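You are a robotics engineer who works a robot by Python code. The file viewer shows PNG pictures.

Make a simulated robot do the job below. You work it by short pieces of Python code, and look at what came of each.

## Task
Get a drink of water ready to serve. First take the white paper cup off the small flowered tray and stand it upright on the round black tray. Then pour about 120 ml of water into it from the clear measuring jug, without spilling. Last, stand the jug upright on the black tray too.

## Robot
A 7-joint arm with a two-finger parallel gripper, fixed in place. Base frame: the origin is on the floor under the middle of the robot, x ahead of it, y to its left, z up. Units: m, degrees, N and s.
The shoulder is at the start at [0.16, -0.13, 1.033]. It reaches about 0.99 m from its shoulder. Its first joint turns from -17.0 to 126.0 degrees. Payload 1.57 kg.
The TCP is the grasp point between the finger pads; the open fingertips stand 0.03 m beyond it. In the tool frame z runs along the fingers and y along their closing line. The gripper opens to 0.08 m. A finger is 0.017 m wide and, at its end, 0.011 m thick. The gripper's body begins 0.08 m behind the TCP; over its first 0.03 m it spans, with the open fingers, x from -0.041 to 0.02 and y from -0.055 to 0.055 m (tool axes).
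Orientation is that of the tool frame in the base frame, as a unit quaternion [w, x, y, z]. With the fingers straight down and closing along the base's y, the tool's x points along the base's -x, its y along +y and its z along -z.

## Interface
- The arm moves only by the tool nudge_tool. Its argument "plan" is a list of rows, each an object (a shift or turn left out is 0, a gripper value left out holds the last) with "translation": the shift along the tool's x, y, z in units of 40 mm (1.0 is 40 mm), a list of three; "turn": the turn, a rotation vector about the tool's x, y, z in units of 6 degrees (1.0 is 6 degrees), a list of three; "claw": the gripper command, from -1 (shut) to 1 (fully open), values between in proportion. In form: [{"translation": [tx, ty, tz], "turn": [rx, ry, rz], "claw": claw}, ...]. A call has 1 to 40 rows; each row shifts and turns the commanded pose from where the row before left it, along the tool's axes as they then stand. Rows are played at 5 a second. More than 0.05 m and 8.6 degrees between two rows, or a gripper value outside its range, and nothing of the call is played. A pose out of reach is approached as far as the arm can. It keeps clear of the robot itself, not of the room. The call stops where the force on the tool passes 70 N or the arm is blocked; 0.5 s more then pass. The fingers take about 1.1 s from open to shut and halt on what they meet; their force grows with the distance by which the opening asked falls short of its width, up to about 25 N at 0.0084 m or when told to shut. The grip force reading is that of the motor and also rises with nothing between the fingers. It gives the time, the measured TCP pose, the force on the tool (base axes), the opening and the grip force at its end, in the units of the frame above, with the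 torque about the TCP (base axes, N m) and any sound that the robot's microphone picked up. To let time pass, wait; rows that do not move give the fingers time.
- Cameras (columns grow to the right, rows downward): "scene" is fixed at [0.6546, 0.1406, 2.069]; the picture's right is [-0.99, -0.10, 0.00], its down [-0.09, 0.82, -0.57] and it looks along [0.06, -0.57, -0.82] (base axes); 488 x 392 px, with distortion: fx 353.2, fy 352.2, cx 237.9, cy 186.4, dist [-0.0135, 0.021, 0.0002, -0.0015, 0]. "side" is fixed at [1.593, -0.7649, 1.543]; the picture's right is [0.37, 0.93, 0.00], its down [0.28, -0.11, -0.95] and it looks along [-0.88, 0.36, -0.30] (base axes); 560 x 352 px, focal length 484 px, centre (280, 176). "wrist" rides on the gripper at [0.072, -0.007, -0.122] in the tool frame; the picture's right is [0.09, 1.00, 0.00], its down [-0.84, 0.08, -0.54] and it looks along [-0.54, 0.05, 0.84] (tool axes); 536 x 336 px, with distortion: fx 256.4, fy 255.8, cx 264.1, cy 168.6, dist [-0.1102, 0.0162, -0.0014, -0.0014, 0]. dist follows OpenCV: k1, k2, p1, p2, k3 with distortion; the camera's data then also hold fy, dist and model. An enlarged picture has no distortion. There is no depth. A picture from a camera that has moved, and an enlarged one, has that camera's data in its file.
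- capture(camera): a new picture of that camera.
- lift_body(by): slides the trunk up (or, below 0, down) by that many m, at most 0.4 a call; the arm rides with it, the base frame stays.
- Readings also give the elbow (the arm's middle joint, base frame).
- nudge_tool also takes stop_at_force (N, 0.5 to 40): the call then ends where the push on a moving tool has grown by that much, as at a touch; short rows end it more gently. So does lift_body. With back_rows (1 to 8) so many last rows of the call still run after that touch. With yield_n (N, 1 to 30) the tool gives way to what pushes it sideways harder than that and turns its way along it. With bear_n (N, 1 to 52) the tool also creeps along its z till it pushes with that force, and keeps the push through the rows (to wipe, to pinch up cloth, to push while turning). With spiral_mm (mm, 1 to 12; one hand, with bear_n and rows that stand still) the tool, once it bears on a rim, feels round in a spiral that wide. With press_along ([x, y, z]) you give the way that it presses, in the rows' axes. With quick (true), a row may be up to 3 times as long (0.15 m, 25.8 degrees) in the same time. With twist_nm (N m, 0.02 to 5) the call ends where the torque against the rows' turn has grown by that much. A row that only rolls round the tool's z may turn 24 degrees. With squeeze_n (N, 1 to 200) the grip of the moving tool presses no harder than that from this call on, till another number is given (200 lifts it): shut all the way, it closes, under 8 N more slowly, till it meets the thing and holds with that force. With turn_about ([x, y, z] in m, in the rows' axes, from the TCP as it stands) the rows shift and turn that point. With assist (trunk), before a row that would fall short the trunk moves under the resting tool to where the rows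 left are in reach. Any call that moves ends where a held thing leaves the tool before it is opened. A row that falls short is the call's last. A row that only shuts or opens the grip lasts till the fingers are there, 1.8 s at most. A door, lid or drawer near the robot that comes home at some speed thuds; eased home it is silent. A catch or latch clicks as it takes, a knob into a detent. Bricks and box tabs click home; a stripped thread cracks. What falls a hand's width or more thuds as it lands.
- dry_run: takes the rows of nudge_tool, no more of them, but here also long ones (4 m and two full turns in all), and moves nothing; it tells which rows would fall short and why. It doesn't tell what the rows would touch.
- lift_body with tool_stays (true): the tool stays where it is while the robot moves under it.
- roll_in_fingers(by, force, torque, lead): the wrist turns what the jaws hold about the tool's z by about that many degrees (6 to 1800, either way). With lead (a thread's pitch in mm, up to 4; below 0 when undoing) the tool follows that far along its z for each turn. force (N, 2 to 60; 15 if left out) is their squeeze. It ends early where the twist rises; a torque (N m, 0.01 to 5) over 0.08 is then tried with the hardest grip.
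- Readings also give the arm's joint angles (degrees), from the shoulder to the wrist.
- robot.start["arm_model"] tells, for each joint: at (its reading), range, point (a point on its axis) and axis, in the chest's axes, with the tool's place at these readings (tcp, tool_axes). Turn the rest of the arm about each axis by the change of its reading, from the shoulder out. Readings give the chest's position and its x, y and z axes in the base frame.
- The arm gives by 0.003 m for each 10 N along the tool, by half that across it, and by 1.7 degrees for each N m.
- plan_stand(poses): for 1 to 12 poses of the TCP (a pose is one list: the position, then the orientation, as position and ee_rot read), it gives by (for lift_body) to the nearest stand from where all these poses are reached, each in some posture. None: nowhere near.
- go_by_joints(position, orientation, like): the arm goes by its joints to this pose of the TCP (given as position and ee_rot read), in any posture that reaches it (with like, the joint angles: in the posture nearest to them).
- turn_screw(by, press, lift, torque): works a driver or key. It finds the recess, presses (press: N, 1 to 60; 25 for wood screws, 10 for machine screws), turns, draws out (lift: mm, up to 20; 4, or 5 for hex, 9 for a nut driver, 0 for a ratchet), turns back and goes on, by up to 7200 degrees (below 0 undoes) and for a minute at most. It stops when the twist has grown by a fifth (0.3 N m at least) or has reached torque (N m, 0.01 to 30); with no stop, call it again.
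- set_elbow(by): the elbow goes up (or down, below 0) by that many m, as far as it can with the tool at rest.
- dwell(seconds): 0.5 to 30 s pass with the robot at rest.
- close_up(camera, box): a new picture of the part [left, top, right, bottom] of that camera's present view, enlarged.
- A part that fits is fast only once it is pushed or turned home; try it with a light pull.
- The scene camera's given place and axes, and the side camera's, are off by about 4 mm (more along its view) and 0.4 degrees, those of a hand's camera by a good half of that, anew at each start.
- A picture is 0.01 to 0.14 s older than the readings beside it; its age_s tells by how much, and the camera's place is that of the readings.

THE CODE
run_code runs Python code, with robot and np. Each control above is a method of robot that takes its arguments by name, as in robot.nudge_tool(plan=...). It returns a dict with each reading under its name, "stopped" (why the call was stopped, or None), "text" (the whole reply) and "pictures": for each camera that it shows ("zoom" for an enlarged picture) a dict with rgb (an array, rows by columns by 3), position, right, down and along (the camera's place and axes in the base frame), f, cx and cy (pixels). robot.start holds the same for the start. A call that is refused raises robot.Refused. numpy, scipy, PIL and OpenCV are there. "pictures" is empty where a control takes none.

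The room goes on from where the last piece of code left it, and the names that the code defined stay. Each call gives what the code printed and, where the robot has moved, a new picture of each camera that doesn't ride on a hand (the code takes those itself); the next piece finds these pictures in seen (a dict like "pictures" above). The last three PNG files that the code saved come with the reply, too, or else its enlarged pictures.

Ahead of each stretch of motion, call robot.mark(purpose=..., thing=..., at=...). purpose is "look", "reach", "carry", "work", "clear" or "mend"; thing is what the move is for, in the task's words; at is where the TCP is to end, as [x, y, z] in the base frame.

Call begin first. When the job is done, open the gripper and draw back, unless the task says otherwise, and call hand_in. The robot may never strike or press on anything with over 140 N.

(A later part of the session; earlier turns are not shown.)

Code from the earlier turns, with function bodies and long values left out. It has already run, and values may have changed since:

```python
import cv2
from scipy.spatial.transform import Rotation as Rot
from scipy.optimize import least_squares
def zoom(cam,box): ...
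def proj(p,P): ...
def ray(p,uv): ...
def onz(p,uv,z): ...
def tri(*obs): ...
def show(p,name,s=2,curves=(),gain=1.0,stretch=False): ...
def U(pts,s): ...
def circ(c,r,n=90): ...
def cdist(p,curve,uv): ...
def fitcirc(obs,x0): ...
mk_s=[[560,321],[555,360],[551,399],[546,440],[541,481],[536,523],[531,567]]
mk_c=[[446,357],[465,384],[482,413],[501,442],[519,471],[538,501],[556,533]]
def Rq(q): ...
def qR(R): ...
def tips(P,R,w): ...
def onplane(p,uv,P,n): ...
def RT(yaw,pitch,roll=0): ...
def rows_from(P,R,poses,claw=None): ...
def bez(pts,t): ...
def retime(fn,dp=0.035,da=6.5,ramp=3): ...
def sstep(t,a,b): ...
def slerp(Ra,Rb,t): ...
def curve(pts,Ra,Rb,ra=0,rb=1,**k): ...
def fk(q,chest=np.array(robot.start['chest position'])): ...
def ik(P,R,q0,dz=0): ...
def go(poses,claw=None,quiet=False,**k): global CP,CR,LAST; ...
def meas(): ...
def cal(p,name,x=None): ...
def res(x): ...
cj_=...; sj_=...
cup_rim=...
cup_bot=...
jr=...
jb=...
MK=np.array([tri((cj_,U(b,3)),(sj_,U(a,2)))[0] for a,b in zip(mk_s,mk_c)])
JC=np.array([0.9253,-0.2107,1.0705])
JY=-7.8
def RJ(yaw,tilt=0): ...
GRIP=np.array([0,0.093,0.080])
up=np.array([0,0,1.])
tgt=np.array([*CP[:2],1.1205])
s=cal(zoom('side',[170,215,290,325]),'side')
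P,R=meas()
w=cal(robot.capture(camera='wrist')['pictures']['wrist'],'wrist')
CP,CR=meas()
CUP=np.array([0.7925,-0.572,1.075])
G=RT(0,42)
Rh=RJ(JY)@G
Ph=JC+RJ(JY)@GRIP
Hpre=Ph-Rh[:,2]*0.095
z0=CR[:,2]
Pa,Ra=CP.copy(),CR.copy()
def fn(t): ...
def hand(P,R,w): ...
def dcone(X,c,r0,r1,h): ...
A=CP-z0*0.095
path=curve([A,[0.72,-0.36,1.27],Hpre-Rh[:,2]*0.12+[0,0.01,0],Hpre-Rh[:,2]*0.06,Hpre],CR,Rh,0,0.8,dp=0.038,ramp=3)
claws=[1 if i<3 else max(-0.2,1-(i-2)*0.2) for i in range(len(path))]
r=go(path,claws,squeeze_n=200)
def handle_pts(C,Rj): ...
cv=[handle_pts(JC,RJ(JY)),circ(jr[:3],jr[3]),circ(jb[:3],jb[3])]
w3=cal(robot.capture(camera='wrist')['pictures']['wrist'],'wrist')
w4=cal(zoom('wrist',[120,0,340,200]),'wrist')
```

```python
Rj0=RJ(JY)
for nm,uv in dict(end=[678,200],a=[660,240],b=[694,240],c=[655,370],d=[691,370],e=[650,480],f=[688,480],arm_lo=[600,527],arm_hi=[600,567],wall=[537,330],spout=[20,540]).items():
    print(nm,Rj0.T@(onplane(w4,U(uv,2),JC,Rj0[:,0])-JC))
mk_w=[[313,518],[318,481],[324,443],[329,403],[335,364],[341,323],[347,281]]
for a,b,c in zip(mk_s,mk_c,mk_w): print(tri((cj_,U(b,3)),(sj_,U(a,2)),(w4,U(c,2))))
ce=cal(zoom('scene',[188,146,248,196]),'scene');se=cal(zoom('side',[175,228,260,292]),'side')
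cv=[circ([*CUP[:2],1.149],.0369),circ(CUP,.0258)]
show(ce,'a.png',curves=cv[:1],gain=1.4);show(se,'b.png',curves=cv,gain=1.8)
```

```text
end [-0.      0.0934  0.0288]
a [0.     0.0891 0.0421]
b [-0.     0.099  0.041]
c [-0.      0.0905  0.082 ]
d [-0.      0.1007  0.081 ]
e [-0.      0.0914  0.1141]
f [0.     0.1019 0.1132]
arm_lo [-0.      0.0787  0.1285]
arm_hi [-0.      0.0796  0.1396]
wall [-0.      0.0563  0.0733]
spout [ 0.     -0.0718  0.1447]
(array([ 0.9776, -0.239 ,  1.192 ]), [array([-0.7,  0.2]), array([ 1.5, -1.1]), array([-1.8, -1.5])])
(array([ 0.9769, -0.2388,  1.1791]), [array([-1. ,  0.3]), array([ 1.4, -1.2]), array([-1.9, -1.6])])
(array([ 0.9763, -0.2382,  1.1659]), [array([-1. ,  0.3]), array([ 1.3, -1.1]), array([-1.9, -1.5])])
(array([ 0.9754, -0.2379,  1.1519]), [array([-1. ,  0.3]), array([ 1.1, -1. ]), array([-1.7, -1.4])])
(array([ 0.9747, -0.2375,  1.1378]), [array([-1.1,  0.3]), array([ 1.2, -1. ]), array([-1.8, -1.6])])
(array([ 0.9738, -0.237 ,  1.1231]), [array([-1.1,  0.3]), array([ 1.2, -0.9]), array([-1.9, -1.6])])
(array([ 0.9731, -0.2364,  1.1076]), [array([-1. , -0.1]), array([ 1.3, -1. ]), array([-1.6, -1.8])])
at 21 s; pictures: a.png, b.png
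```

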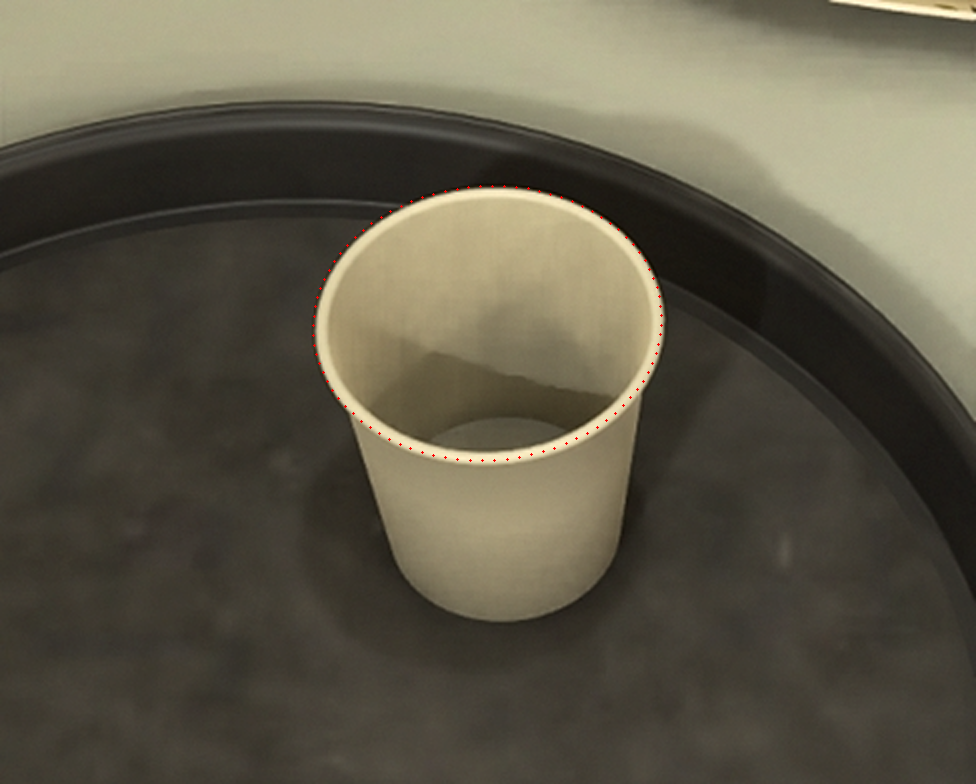

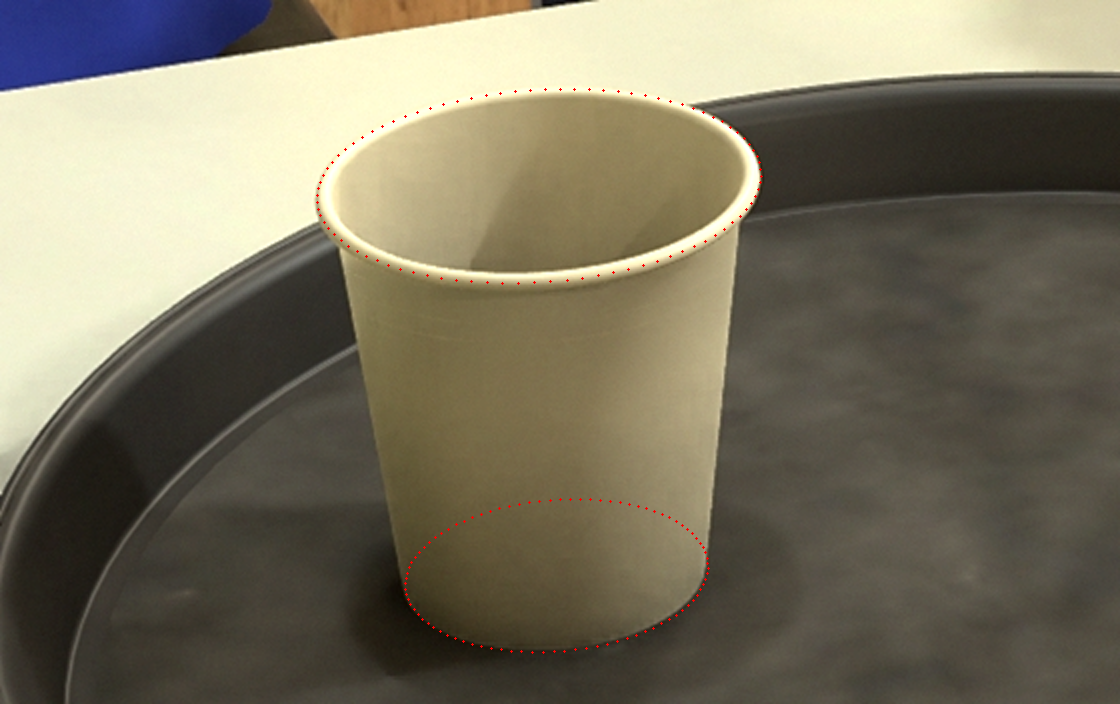

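```python
CP,CR=meas()
GRIP=np.array([0,0.0950,0.079]);Ph=JC+Rj0@GRIP
robot.mark(purpose='reach',thing='clear measuring jug',at=Ph.tolist())
r=go(curve([CP,Ph-Rh[:,2]*0.07,Ph-Rh[:,2]*0.035,Ph],CR,Rh,0,0.4,dp=0.02,ramp=2))
if r['stopped'] is None and np.linalg.norm(np.array(r['position'])-Ph)<0.004:
    r=go([(CP,CR)],claw=-1)
cv=[circ(jr[:3],jr[3]),circ(jb[:3],jb[3]),MK]
w5=cal(robot.capture(camera='wrist')['pictures']['wrist'],'wrist');show(w5,'a.png',curves=cv,gain=1.3)
s5=cal(zoom('side',[370,180,490,300]),'side');show(s5,'b.png',curves=cv,stretch=True)
c5=cal(zoom('scene',[110,220,200,310]),'scene');show(c5,'c.png',curves=cv,gain=1.5)
```

```text
time: 22.6
position: [0.9395, -0.1169, 1.1509]
ee_rot: [0.405, 0.063, 0.912, -0.028]
force: [1.2, 0.3, -1.1]
wrist_torque: [0.0, 0.03, 0.01]
grip_width: 0.0318
grasp_force: 0.0
joint angles: [-0.5, 34.2, 5.0, 69.0, -22.0, 31.0, 25.5]
elbow: [0.4185, -0.1263, 1.3463]
joints allow a turn about the tool's z of: [160.0, -220.0]
trunk travel left (down, up): [-0.608, 0.182]
chest position: [0.1609, 0.0004, 1.0318]
chest axes: [[1.0, 0.0, -0.0007], [0.0, 1.0, -0.0002], [0.0007, 0.0002, 1.0]]
err mm [ 1.307 -0.321  1.4  ] deg [ 0.01  0.11 -0.1 ] stopped None
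time: 23.3
position: [0.9396, -0.1177, 1.1512]
ee_rot: [0.406, 0.062, 0.911, -0.034]
force: [-0.7, -0.6, 1.6]
mean force: [0.32, -0.11, 0.21]
wrist_torque: [-0.32, 0.06, 0.04]
grip_width: 0.01
grasp_force: 24.8
joint angles: [-0.8, 34.1, 4.6, 69.0, -22.4, 31.3, 25.6]
elbow: [0.4154, -0.122, 1.3447]
joints allow a turn about the tool's z of: [160.0, -220.0]
trunk travel left (down, up): [-0.608, 0.182]
chest position: [0.1608, 0.0004, 1.0318]
chest axes: [[1.0, 0.0, -0.0006], [0.0, 1.0, -0.0002], [0.0006, 0.0002, 1.0]]
err mm [ 1.407 -1.121  1.7  ] deg [-0.67  0.   -0.28] stopped None
at 23 s; pictures: scene, side, a.png, b.png, c.png
```

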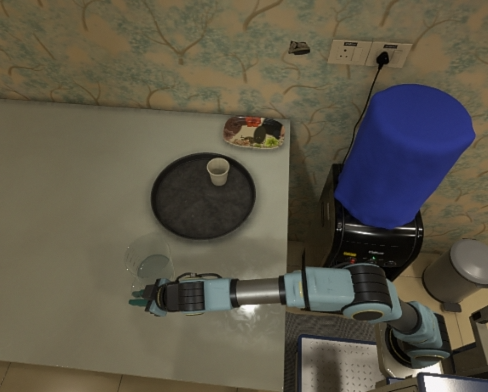

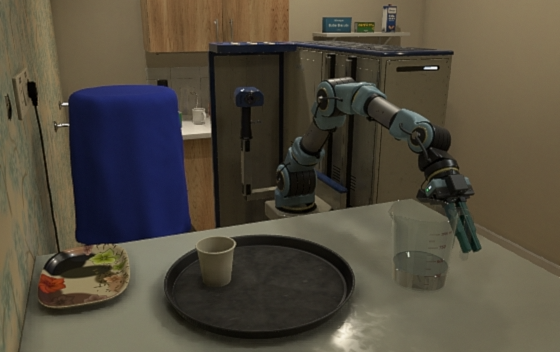

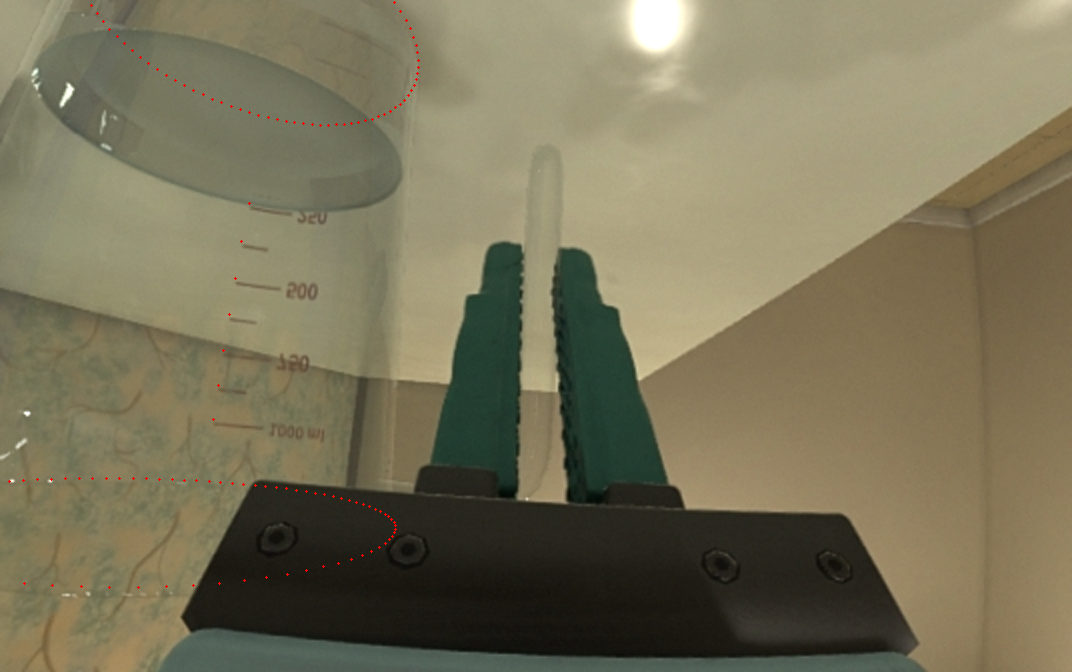

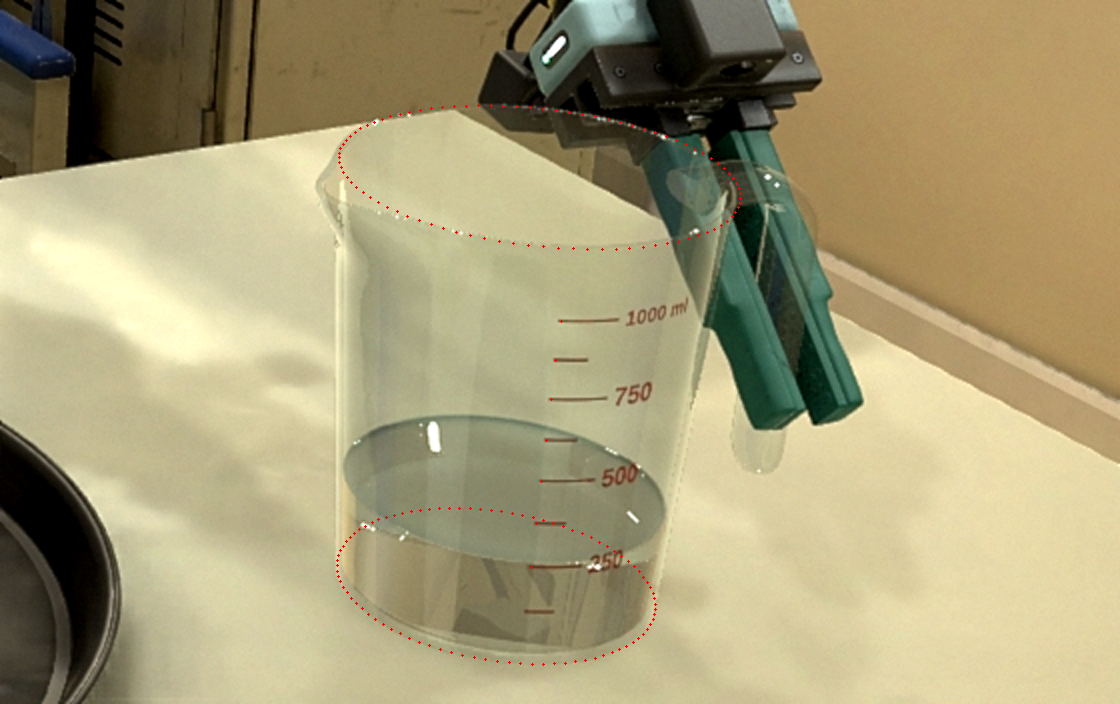

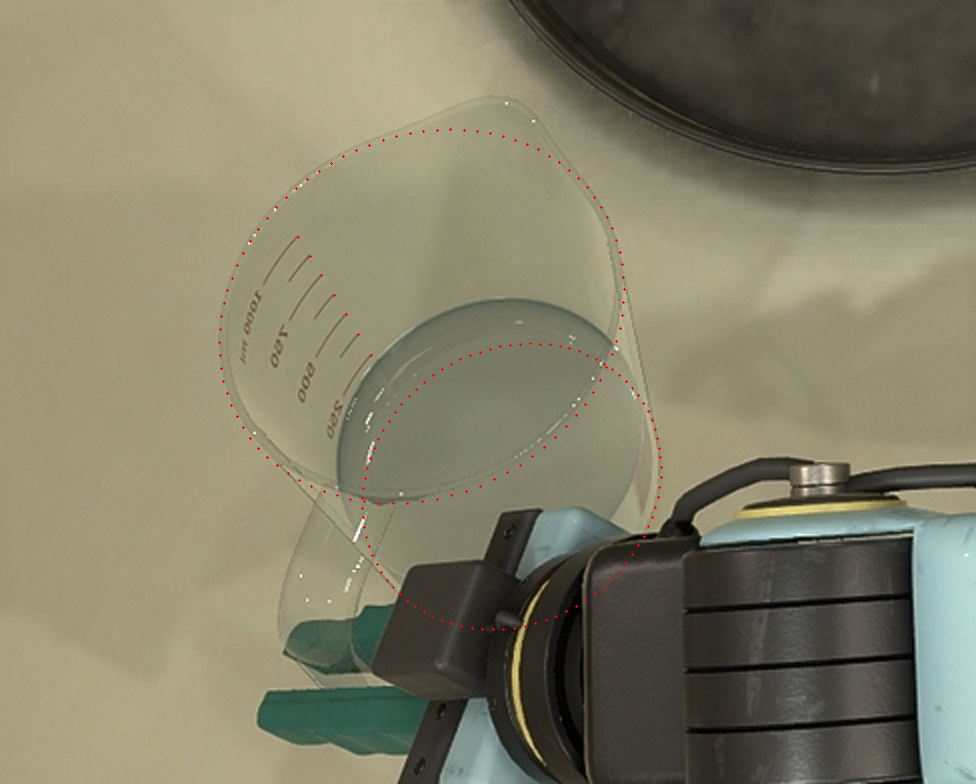

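```python
Pj0,Rt0=meas();CP,CR=Pj0.copy(),Rt0.copy()
MKJ=(MK-JC)@Rj0
T1=Pj0+np.array([-0.008,-0.025,0.065])
robot.mark(purpose='carry',thing='clear measuring jug',at=T1.tolist())
r=go(curve([CP,CP+up*.035,T1],CR,CR,dp=0.016,ramp=2))
P,R=meas();Rj=R@Rt0.T@Rj0;Cj=P+R@Rt0.T@(JC-Pj0)
def bump(th): return np.where(abs(th)<0.62,np.cos(th/0.62*np.pi/2)**2,0)
def jugcurves(C,Rj):
    th=np.linspace(-np.pi,np.pi,120);rr=0.0597+0.0125*bump(th)
    L=[np.c_[rr*np.sin(th),-rr*np.cos(th),np.full(120,.144)],circ([0,0,0],.05),MKJ]
    return [C+l@Rj.T for l in L]
cv=jugcurves(Cj,Rj)
w6=cal(robot.capture(camera='wrist')['pictures']['wrist'],'wrist');show(w6,'a.png',curves=cv,gain=1.3)
s6=cal(zoom('side',[360,150,480,270]),'side');show(s6,'b.png',curves=cv,stretch=True)
c6=cal(zoom('scene',[108,205,198,295]),'scene');show(c6,'c.png',curves=cv,gain=1.5)
```

```text
time: 25.2
position: [0.9326, -0.1425, 1.2166]
ee_rot: [0.407, 0.064, 0.911, -0.025]
force: [0.1, -0.1, -3.7]
wrist_torque: [0.36, -0.05, 0.01]
grip_width: 0.0099
grasp_force: 24.9
joint angles: [3.9, 32.1, 8.7, 62.5, -18.2, 39.0, 18.7]
elbow: [0.4072, -0.1421, 1.353]
joints allow a turn about the tool's z of: [170.0, -210.0]
trunk travel left (down, up): [-0.608, 0.182]
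chest position: [0.161, 0.0003, 1.0318]
chest axes: [[1.0, 0.0, -0.0008], [0.0, 1.0, -0.0001], [0.0008, 0.0001, 1.0]]
err mm [1.  0.2 0.4] deg [ 1.03 -0.18  0.21] stopped None
at 25 s; pictures: scene, side, a.png, b.png, c.png
```

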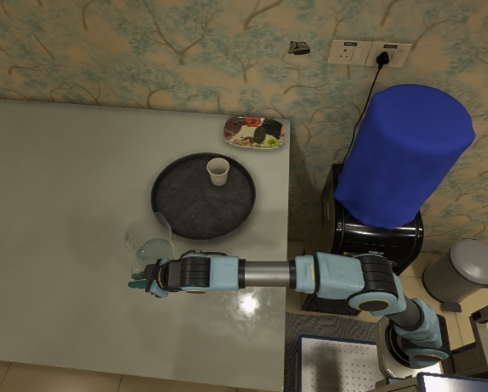

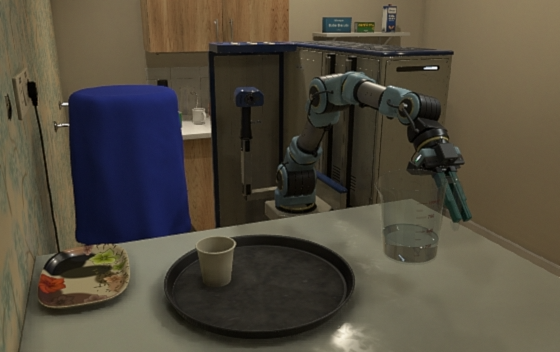

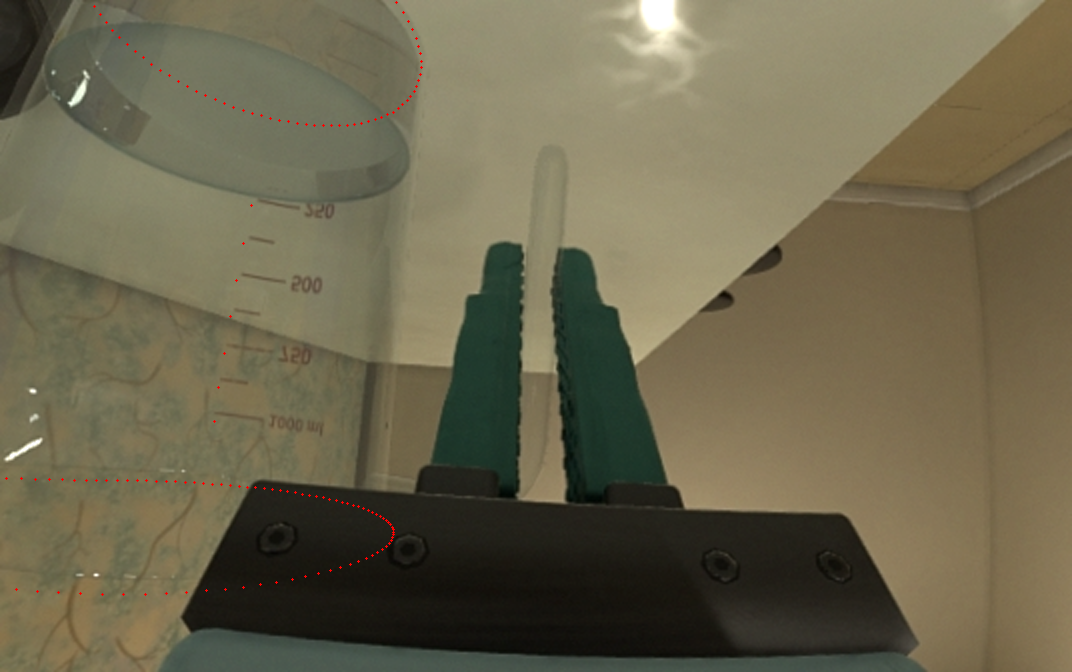

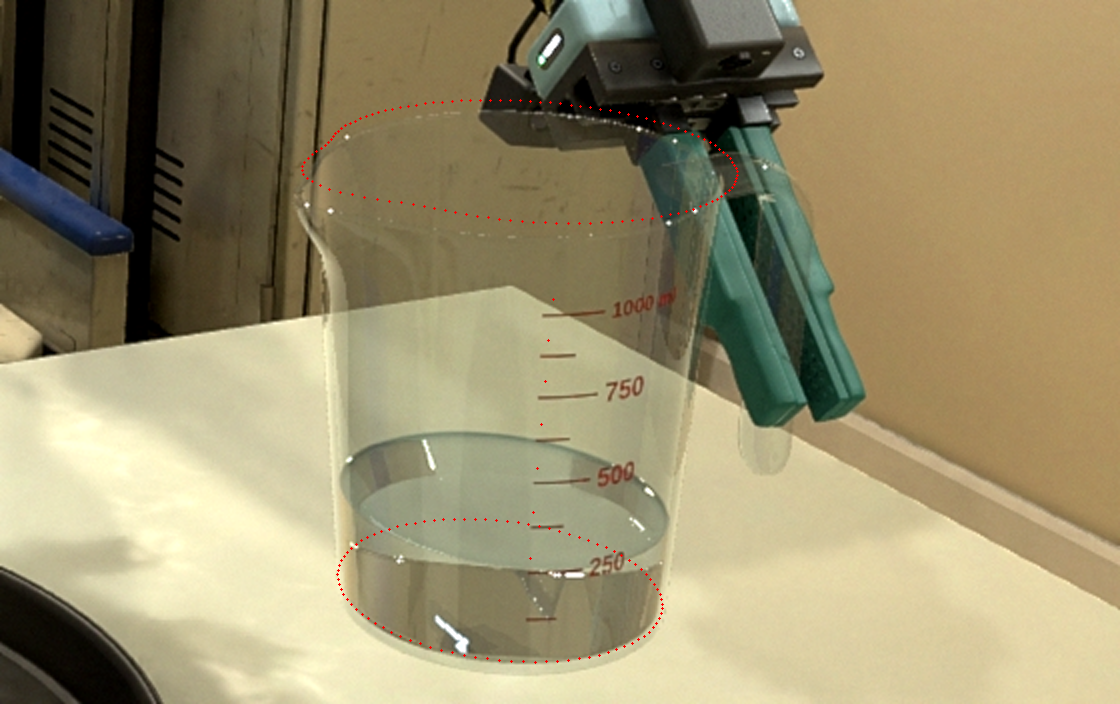

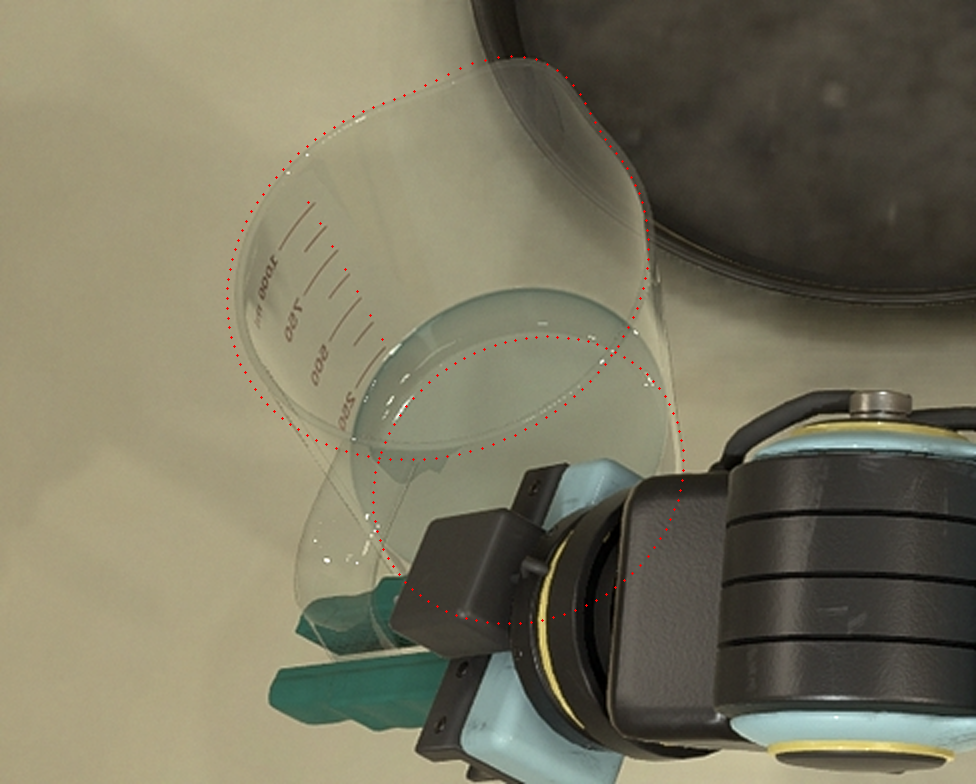

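```python
MKJ=(np.array([tri((cj_,U(b,3)),(sj_,U(a,2)))[0] for a,b in zip(mk_s,mk_c)])-JC)@Rj0
LIP=np.array([0,-0.072,0.1445])
def jpose(P,R,x):
    D=Rot.from_rotvec(Rj0@np.radians(x[:3])).as_matrix()
    return P+R@Rt0.T@(D@(JC-Pj0)+Rj0@x[3:]*0.001),R@Rt0.T@D@Rj0
def fitj(P,R,obs,x0=np.zeros(6)):
    def f(x):
        C,Rj=jpose(P,R,x);o=[x[3:]/1.0]
        for p,L,uv in obs: o.append((proj(p,C+np.atleast_2d(L)@Rj.T)-uv).ravel())
        return np.concatenate(o)
    r=least_squares(f,x0);C,Rj=jpose(P,R,r.x)
    print('x',r.x.round(2),'rms',r.fun.std().round(2),'yaw,roll,tilt',Rot.from_matrix(Rj).as_euler('ZYX',degrees=True).round(2),'lip',C+Rj@LIP);return r.x
x5=fitj(Pj0,Rt0,[(w5,MKJ[[0,2,4,6]],U([[214,424],[224,354],[236,283],[251,208]],2)),(s5,MKJ[[0,2,4,6]],U([[558,321],[549,399],[539,481],[529,567]],2)),(c5,MKJ[[0,6]],U([[297,237],[371,355]],2))])
x6=fitj(P,R,[(w6,MKJ[[0,2,4,6]],U([[214,413],[227,345],[242,274],[259,201]],2)),(s6,MKJ[[0,2,4,6]],U([[543,315],[538,398],[534,483],[529,573]],2)),(c6,MKJ[[0,6]],U([[314,204],[385,348]],2)),(s6,LIP,U([297,205],2))])
# retained volume against tilt
g=np.mgrid[-0.06:0.06:0.001,-0.075:0.06:0.001,0.0036:0.1445:0.001].reshape(3,-1).T
g=g+np.random.default_rng(0).uniform(-.0005,.0005,g.shape)
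th=np.arctan2(g[:,0],-g[:,1]);rr=np.hypot(g[:,0],g[:,1])
rin=0.0476+0.072*g[:,2]+0.0125*bump(th)*np.clip((g[:,2]-0.112)/0.0325,0,1)**1.5
vox=g[rr<rin]
zz=np.linspace(0.1,0.1445,40);crest=np.c_[0*zz,-(0.0476+0.072*zz+0.0125*np.clip((zz-0.112)/0.0325,0,1)**1.5),zz]
def retained(t,head=0,lip=False):
    n=RJ(0,t)[2];h=(crest@n).max() if not lip else crest[-1]@n
    return (vox@n<h+head).sum()/1000
print('now',(vox[:,2]<0.0355).sum()/1000)
for t in range(56,90,2): print(t,retained(t),retained(t,0.002),retained(t,0,True),retained(t,0.002,True))
# cup inside
for z in (1.075,1.078,1.080,1.082):
    X=onz(ce,U([503,417],2),z);print(z,np.linalg.norm(X[:2]-CUP[:2]))
print([np.linalg.norm(onz(ce,U(u,2),1.149)[:2]-CUP[:2]) for u in([329,328],[651,320],[495,199],[485,451])])
print([np.linalg.norm(onz(se,U(u,2),1.149)[:2]-CUP[:2]) for u in([335,200],[744,180])])
```

```text
x [-0.07 -0.26  0.08  0.18 -0.37  0.31] rms 0.85 yaw,roll,tilt [-7.72 -0.26 -0.07] lip [ 0.9156 -0.2823  1.2155]
x [ 2.34 -0.48  0.46 -0.32 -1.27 -0.03] rms 1.25 yaw,roll,tilt [-7.14 -0.54  3.38] lip [ 0.909  -0.3117  1.2704]
now 244.433
56 329.582 355.946 329.582 355.946
58 285.294 310.624 284.989 310.291
60 245.711 269.647 242.925 266.638
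62 210.403 233.157 203.565 225.707
64 178.961 200.48 167.091 187.33
66 150.826 171.375 133.565 151.939
68 125.669 145.125 103.034 119.63
70 103.239 121.61 75.841 90.38
72 83.221 100.546 52.008 64.451
74 65.4 81.666 31.963 42.068
76 49.566 64.796 16.28 23.734
78 35.886 49.861 5.427 10.062
80 24.124 36.84 0.381 1.893
82 14.583 25.728 0.0 0.028
84 7.325 16.633 0.0 0.024
86 4.102 10.315 0.0 0.022
88 5.265 9.244 0.0 0.022
1.075 0.03035768981216538
1.078 0.02808201309924296
1.08 0.02656534770889788
1.082 0.0250491209555896
[np.float64(0.033482179109872466), np.float64(0.03476145292641993), np.float64(0.03320478812923149), np.float64(0.03457506507536052)]
[np.float64(0.03397259203516774), np.float64(0.0341145549410078)]
at 25 s; pictures: none, as the robot has not moved
```

```python
PY=-20
def tool_for(lip,Rj,x,pt=None):
    pt=LIP if pt is None else pt
    D=Rot.from_rotvec(Rj0@np.radians(x[:3])).as_matrix()
    R=Rj@Rj0.T@D.T@Rt0;C,_=jpose(np.zeros(3),R,x)
    return lip-(C+Rj@pt),R
def lip_at(back,z): return np.array([*CUP[:2],z])+RJ(PY)@[0,back,0]
CP,CR=meas();C,Rjs=jpose(CP,CR,x6)
BOT=np.array([0,-0.05,0]);Re=RJ(PY,52);b0=C+Rjs@BOT;b1=lip_at(0.02,1.182)+Re@(BOT-LIP);print(b0,b1)
def fn(t):
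    Rj=slerp(Rjs,Re,sstep(t,0.0,1.25)/sstep(1,0,1.25))
    return tool_for(bez([b0,b0+(b1-b0)*.35+up*.015,b1+(b0-b1)*.2+up*.025,b1],t),Rj,x6,BOT)
n=26;u=np.arange(1,n+1)/n;u=u**3*(10-15*u+6*u*u)*.5+.5*u*u*(3-2*u)
path=[fn(t) for t in u]
tt,zs=np.meshgrid(np.linspace(-np.pi,np.pi,120),np.linspace(0,.1445,50));tt=tt.ravel();zs=zs.ravel()
ro=0.05+0.07*zs+0.0125*bump(tt)*np.clip((zs-.112)/.0325,0,1)**1.5;SURF=np.c_[ro*np.sin(tt),-ro*np.cos(tt),zs]
more=[tool_for(lip_at(b,z),RJ(PY,t),x6) for t,b,z in((58,.012,1.167),(64,.012,1.164),(70,.012,1.163))]
for p,r in path[::2]+path[-1:]+more:
    C,Rj=jpose(p,r,x6);X=C+SURF@Rj.T
    print(p,Rot.from_matrix(Rj).as_euler('ZYX',degrees=True).round(1),C+Rj@LIP,round(X[:,2].min(),3),round(dcone(X,CUP,.026,.037,.075),3))
print(robot.dry_run(plan=rows_from(CP,CR,path+more))['text'])
```

```text
[ 0.9141 -0.2816  1.1275] [ 0.8429 -0.4335  1.1104]
[ 0.9324 -0.1429  1.2167] [-7.1 -0.5  3.4] [ 0.9088 -0.3121  1.2705] 1.128 0.271
[ 0.9307 -0.1466  1.2174] [-7.2 -0.5  3.4] [ 0.9071 -0.3158  1.2711] 1.128 0.267
[ 0.9271 -0.1555  1.2198] [-7.3 -0.6  3.9] [ 0.9029 -0.3251  1.272 ] 1.129 0.258
[ 0.9214 -0.1712  1.2255] [-7.7 -0.8  5.6] [ 0.8957 -0.342   1.2727] 1.131 0.242
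[ 0.9139 -0.1948  1.2354] [-8.6 -1.   9.1] [ 0.885  -0.3678  1.2718] 1.133 0.22
[ 0.9048 -0.2265  1.2489] [-10.2  -1.4  14.9] [ 0.8711 -0.4014  1.2674] 1.133 0.19
[ 0.8946 -0.2646  1.2631] [-12.2  -1.6  22.5] [ 0.855  -0.4392  1.258 ] 1.133 0.153
[ 0.8837 -0.305   1.2742] [-14.5  -1.6  30.7] [ 0.8387 -0.4756  1.2435] 1.131 0.116
[ 0.8734 -0.3424  1.2799] [-16.5  -1.3  38.4] [ 0.8242 -0.506   1.226 ] 1.126 0.084
[ 0.8649 -0.3722  1.2807] [-18.1  -0.8  44.5] [ 0.813 -0.528  1.209] 1.121 0.06
[ 0.8588 -0.3927  1.2786] [-19.2  -0.4  48.6] [ 0.8055 -0.542   1.1953] 1.116 0.043
[ 0.8552 -0.4044  1.2761] [-19.7  -0.1  50.9] [ 0.8013 -0.5497  1.1864] 1.112 0.033
[ 0.8537 -0.4093  1.2747] [-20.   -0.   51.9] [ 0.7995 -0.5529  1.1824] 1.111 0.029
[ 0.8535 -0.4098  1.2746] [-20.   0.  52.] [ 0.7993 -0.5532  1.182 ] 1.11 0.028
[ 0.8472 -0.4272  1.2751] [-20.   0.  58.] [ 0.7966 -0.5607  1.167 ] 1.109 0.014
[ 0.8431 -0.4385  1.2864] [-20.   0.  64.] [ 0.7966 -0.5607  1.164 ] 1.12 0.014
[ 0.8385 -0.4512  1.2984] [-20.   0.  70.] [ 0.7966 -0.5607  1.163 ] 1.134 0.012
every row is in reach
at 25 s; pictures: scene, side
```

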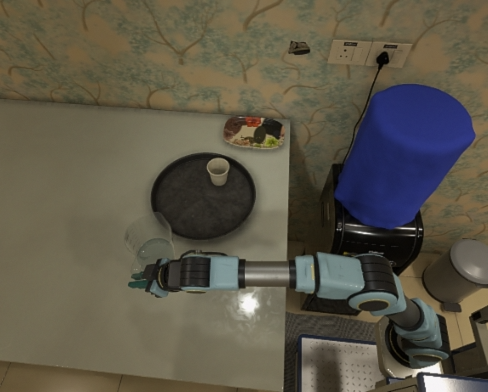

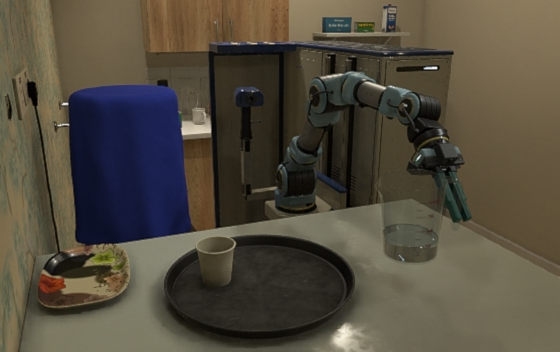

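```python
robot.mark(purpose='carry',thing='clear measuring jug',at=path[-1][0].tolist())
r=go(path)
def look(x,cv=True):
    global w7,s7,c7
    P,R=meas();C,Rj=jpose(P,R,x);c=jugcurves(C,Rj) if cv else []
    print('pred',Rot.from_matrix(Rj).as_euler('ZYX',degrees=True).round(2),C+Rj@LIP)
    w7=cal(robot.capture(camera='wrist')['pictures']['wrist'],'wrist');show(w7,'a.png',curves=c,gain=1.5)
    s7=cal(zoom('side',[170,165,330,295]),'side');show(s7,'b.png',curves=c,gain=2)
    c7=cal(zoom('scene',[160,130,260,215]),'scene');show(c7,'c.png',curves=c,gain=1.6)
look(x6)
```

```text
time: 30.7
position: [0.854, -0.4097, 1.2736]
ee_rot: [0.422, 0.315, 0.793, 0.305]
force: [0.2, 0.0, -3.9]
wrist_torque: [0.13, -0.06, 0.01]
grip_width: 0.01
grasp_force: 25.1
joint angles: [52.4, 33.7, 34.8, 62.9, 31.6, 42.9, -2.0]
elbow: [0.3299, -0.3162, 1.3507]
joints allow a turn about the tool's z of: [180.0, -210.0]
trunk travel left (down, up): [-0.608, 0.182]
chest position: [0.1609, -0.0001, 1.0318]
chest axes: [[1.0, 0.0, -0.0007], [0.0, 1.0, 0.0003], [0.0007, -0.0003, 1.0]]
err mm [ 0.4543  0.0713 -0.9732] deg [-0.23  0.45 -0.  ] stopped None
pred [-20.01   0.34  51.63] [ 0.7991 -0.5535  1.182 ]
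at 31 s; pictures: scene, side, a.png, b.png, c.png
```

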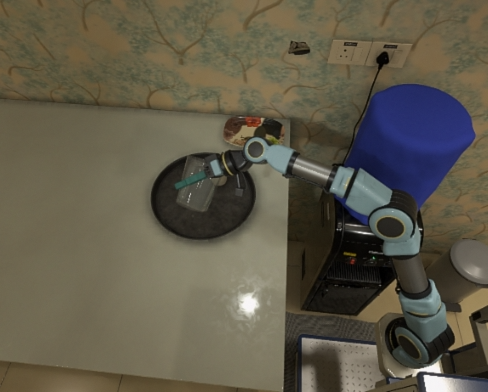

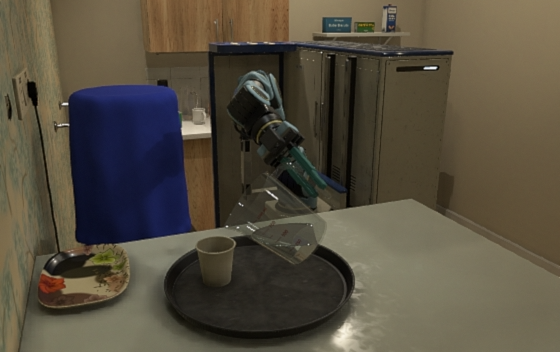

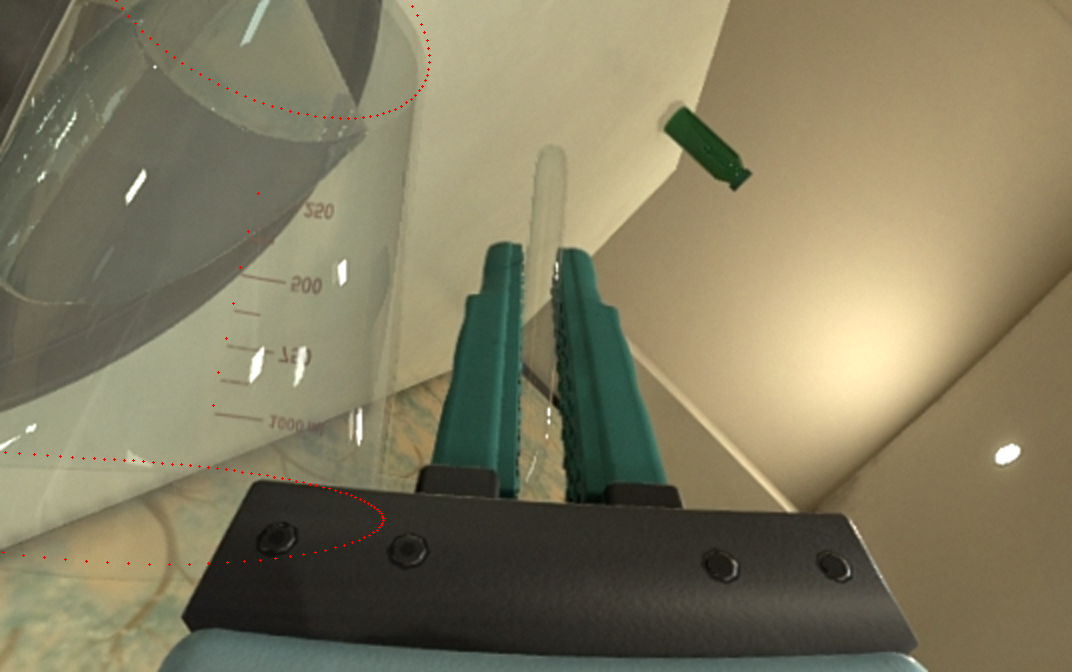

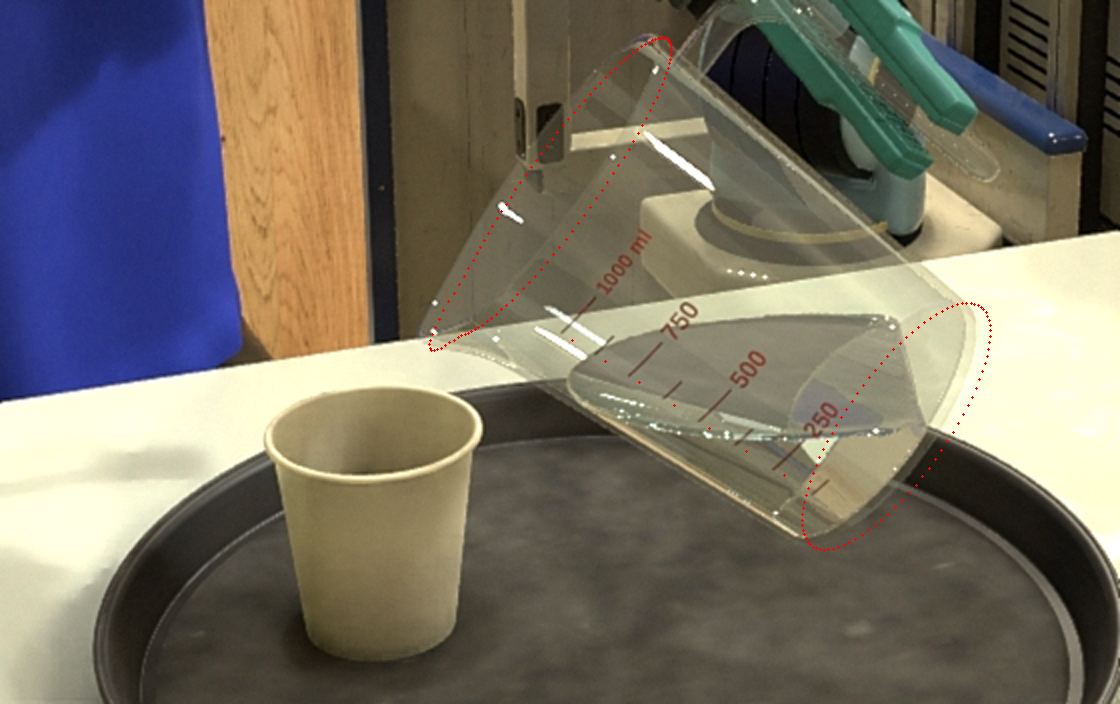

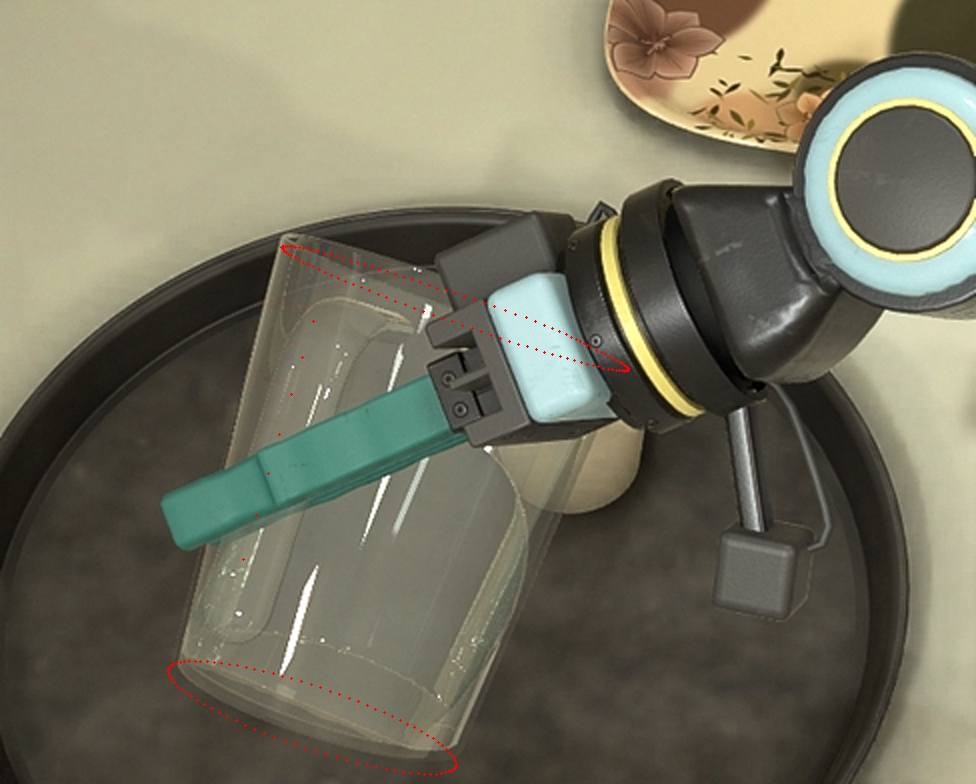

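```python
r=robot.dwell(seconds=1.5);print(r['text']);LAST=r;F0=r['mean force'] if 'mean force' in r else r['force']
P,R=meas()
s8=cal(zoom('side',[190,205,290,270]),'side');show(s8,'a.png',gain=2)
s9=cal(zoom('side',[240,195,335,270]),'side');show(s9,'b.png',gain=2)
c8=cal(zoom('scene',[168,150,243,218]),'scene');show(c8,'c.png',gain=2)
```

```text
time: 32.7
position: [0.854, -0.4095, 1.2735]
ee_rot: [0.422, 0.315, 0.793, 0.305]
force: [-0.2, 0.2, -3.9]
mean force: [0.07, 0.28, -3.85]
wrist_torque: [0.2, -0.07, 0.02]
grip_width: 0.01
grasp_force: 24.8
joint angles: [52.3, 33.7, 34.8, 62.9, 31.5, 42.9, -2.0]
elbow: [0.3299, -0.3162, 1.3507]
trunk travel left (down, up): [-0.608, 0.182]
chest position: [0.1609, -0.0001, 1.0318]
chest axes: [[1.0, 0.0, -0.0007], [0.0, 1.0, 0.0003], [0.0007, -0.0003, 1.0]]
at 33 s; pictures: scene, side, a.png, b.png, c.png
```

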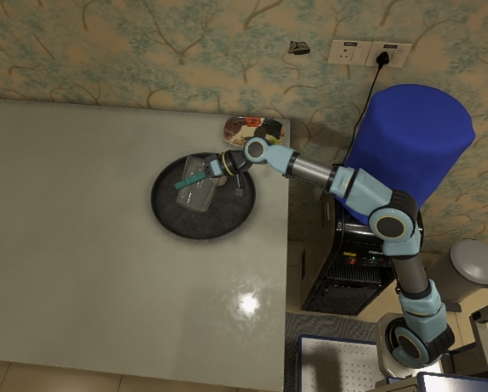

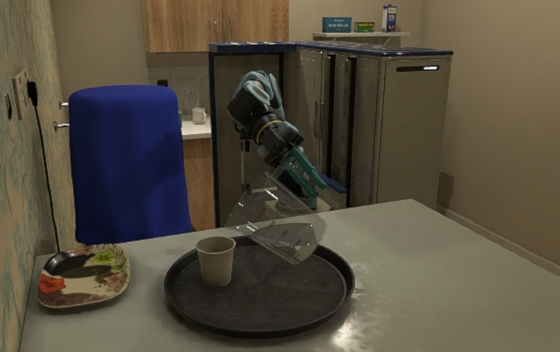

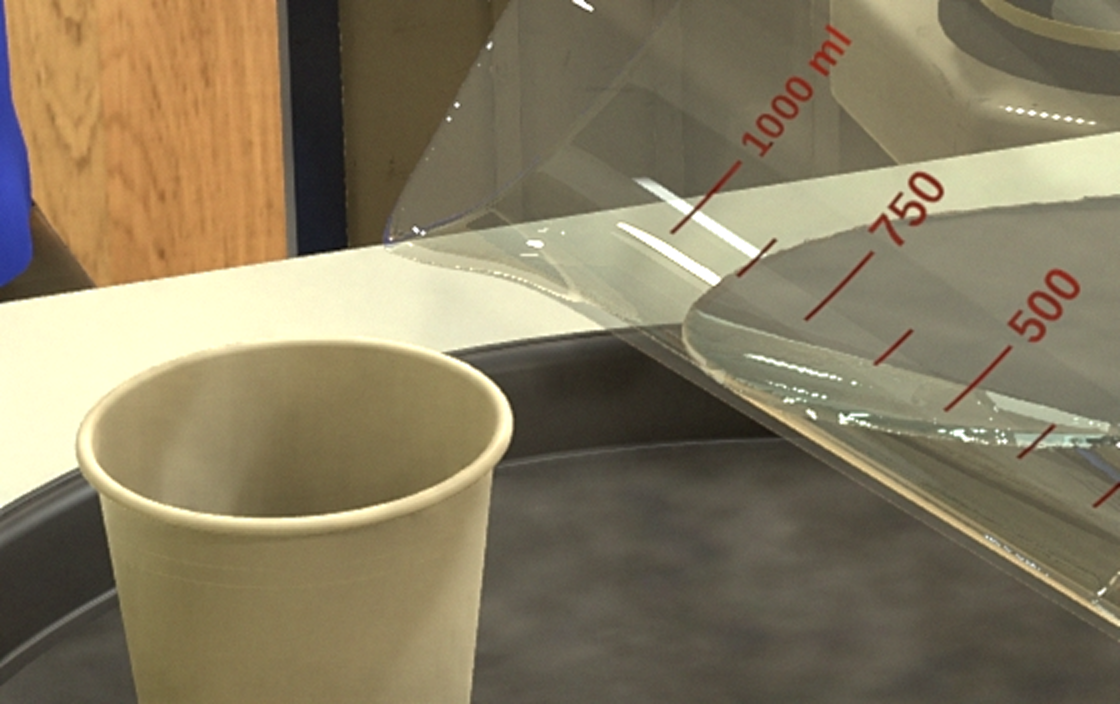

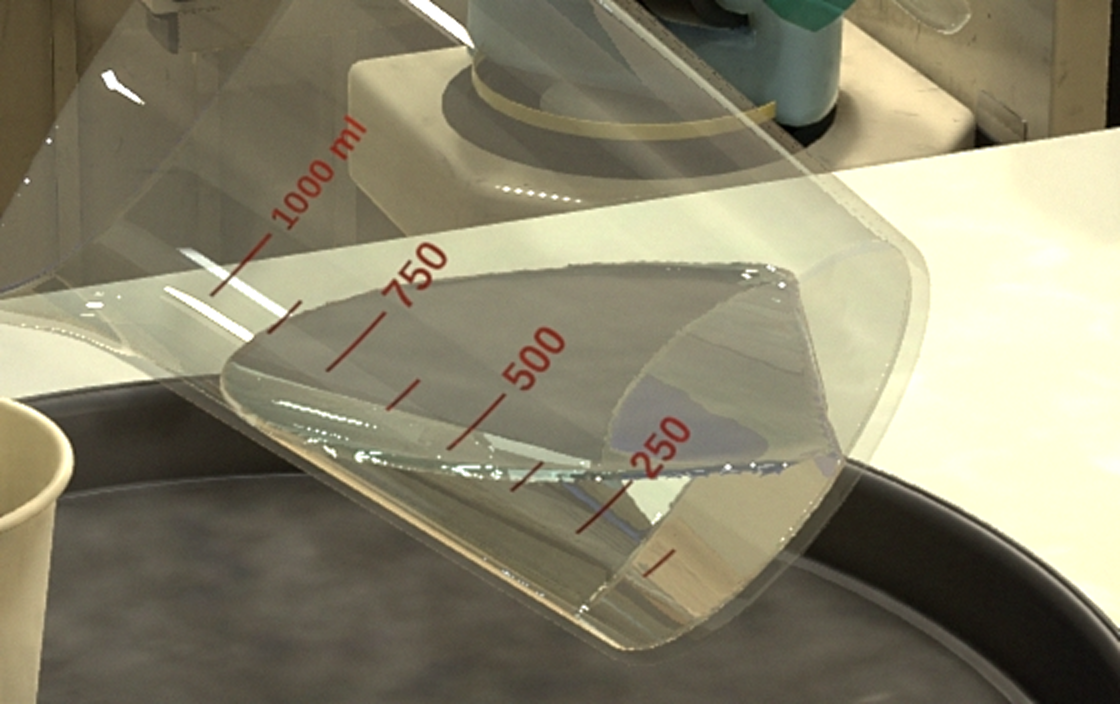

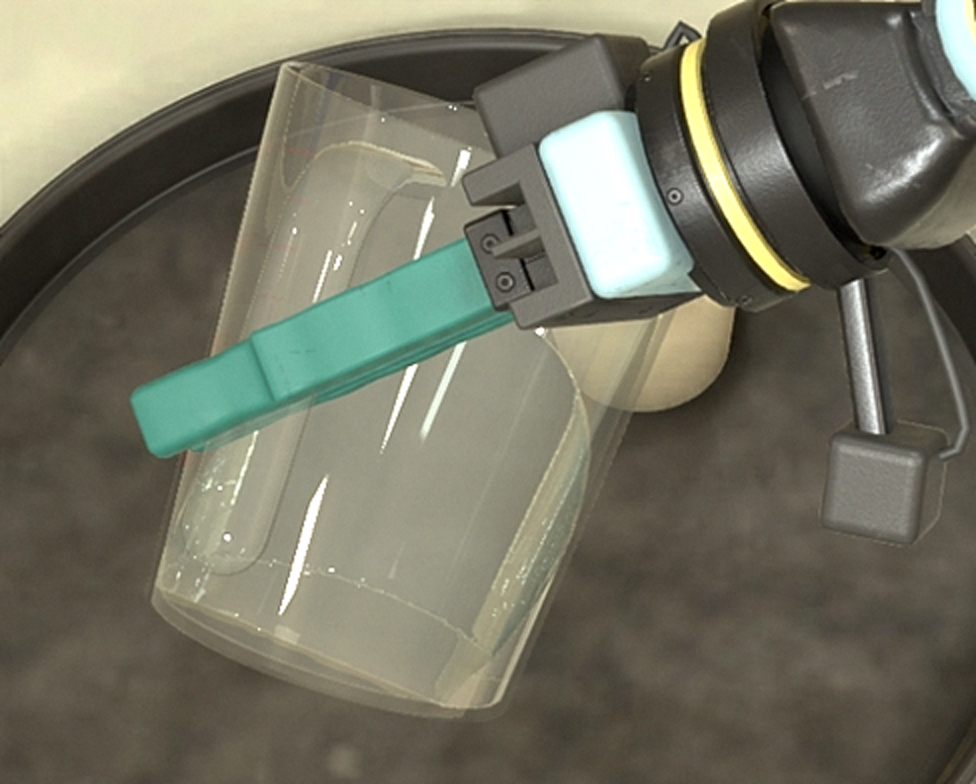

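```python
def unz(p,uv,X):
    d=ray(p,uv);return p['position']+d*((X-p['position'])@d)
MKS=np.array([(unz(sj_,U(a,2),JC+Rj0@m)-JC)@Rj0 for a,m in zip(mk_s,MKJ)])
def silh(p,X,uv):
    h=cv2.convexHull(proj(p,X).astype(np.float32),returnPoints=False).ravel();return cdist(p,X[h],uv)
def f(x):
    C,Rj=jpose(P,R,x);X=C+SURF@Rj.T
    o=[x[3:]/3,(x[:3]-x6[:3])/0.7,(proj(s9,C+MKS@Rj.T)-U([[211,296],[269,333],[327,371],[387,410],[448,450],[511,491],[577,533]],2)).ravel(),
       (proj(s8,C+Rj@LIP)-U([384,248],2)).ravel()/2,silh(c8,X,U([[279,66],[240,230],[165,540],[340,690],[400,711],[565,570],[630,410],[400,85]],2))/1.5,
       silh(s9,X,U([[350,490],[560,620],[700,70],[860,200],[900,400]],2))/2]
    return np.concatenate(o)
rr=least_squares(f,x6,diff_step=None);x7=rr.x;C,Rj=jpose(P,R,x7)
print(x7,rr.fun.round(1));print(Rot.from_matrix(Rj).as_euler('ZYX',degrees=True),C+Rj@LIP,RJ(PY).T@(C+Rj@LIP-CUP))
for uv in([384,248],[430,266],[500,279],[560,300],[620,337],[700,388]): print(Rj.T@(onplane(s8,U(uv,2),C,Rj[:,0])-C))
wt=onplane(s9,U([222,385],2),C,Rj[:,0]);print('water tip',wt,Rj.T@(wt-C),((C+vox@Rj.T)[:,2]<wt[2]).sum()/1000)
show(s7,'a.png',curves=jugcurves(C,Rj),gain=2);show(c8,'b.png',curves=jugcurves(C,Rj)+[circ([*CUP[:2],1.149],.0369),circ(CUP,.0258)],gain=2)
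```

```text
[ 1.9836  0.1643  0.9332 -0.4756 -2.1393  4.0429] [-0.2 -0.7  1.3 -0.5  0.9  0.7  0.1  0.6 -0.5  0.9 -0.3  0.1  0.1  0.2  0.  -0.2  0.2 -0.7  0.4 -0.8 -1.  -2.6 -0.3  0.4  1.3  1.4 -0.5  0.5  1.3
 -0.3  5.7  0.8  3.1  1.5  0.3]
[-19.2067   0.3962  51.284 ] [ 0.7995 -0.5579  1.1849] [0.0017 0.0156 0.1099]
[-0.     -0.0731  0.1429]
[-0.     -0.0711  0.1348]
[-0.     -0.0658  0.1241]
[-0.     -0.0628  0.1137]
[-0.     -0.062   0.1015]
[-0.     -0.0613  0.085 ]
water tip [ 0.816  -0.5101  1.1657] [ 0.     -0.0553  0.093 ] 206.261
at 33 s; pictures: a.png, b.png
```

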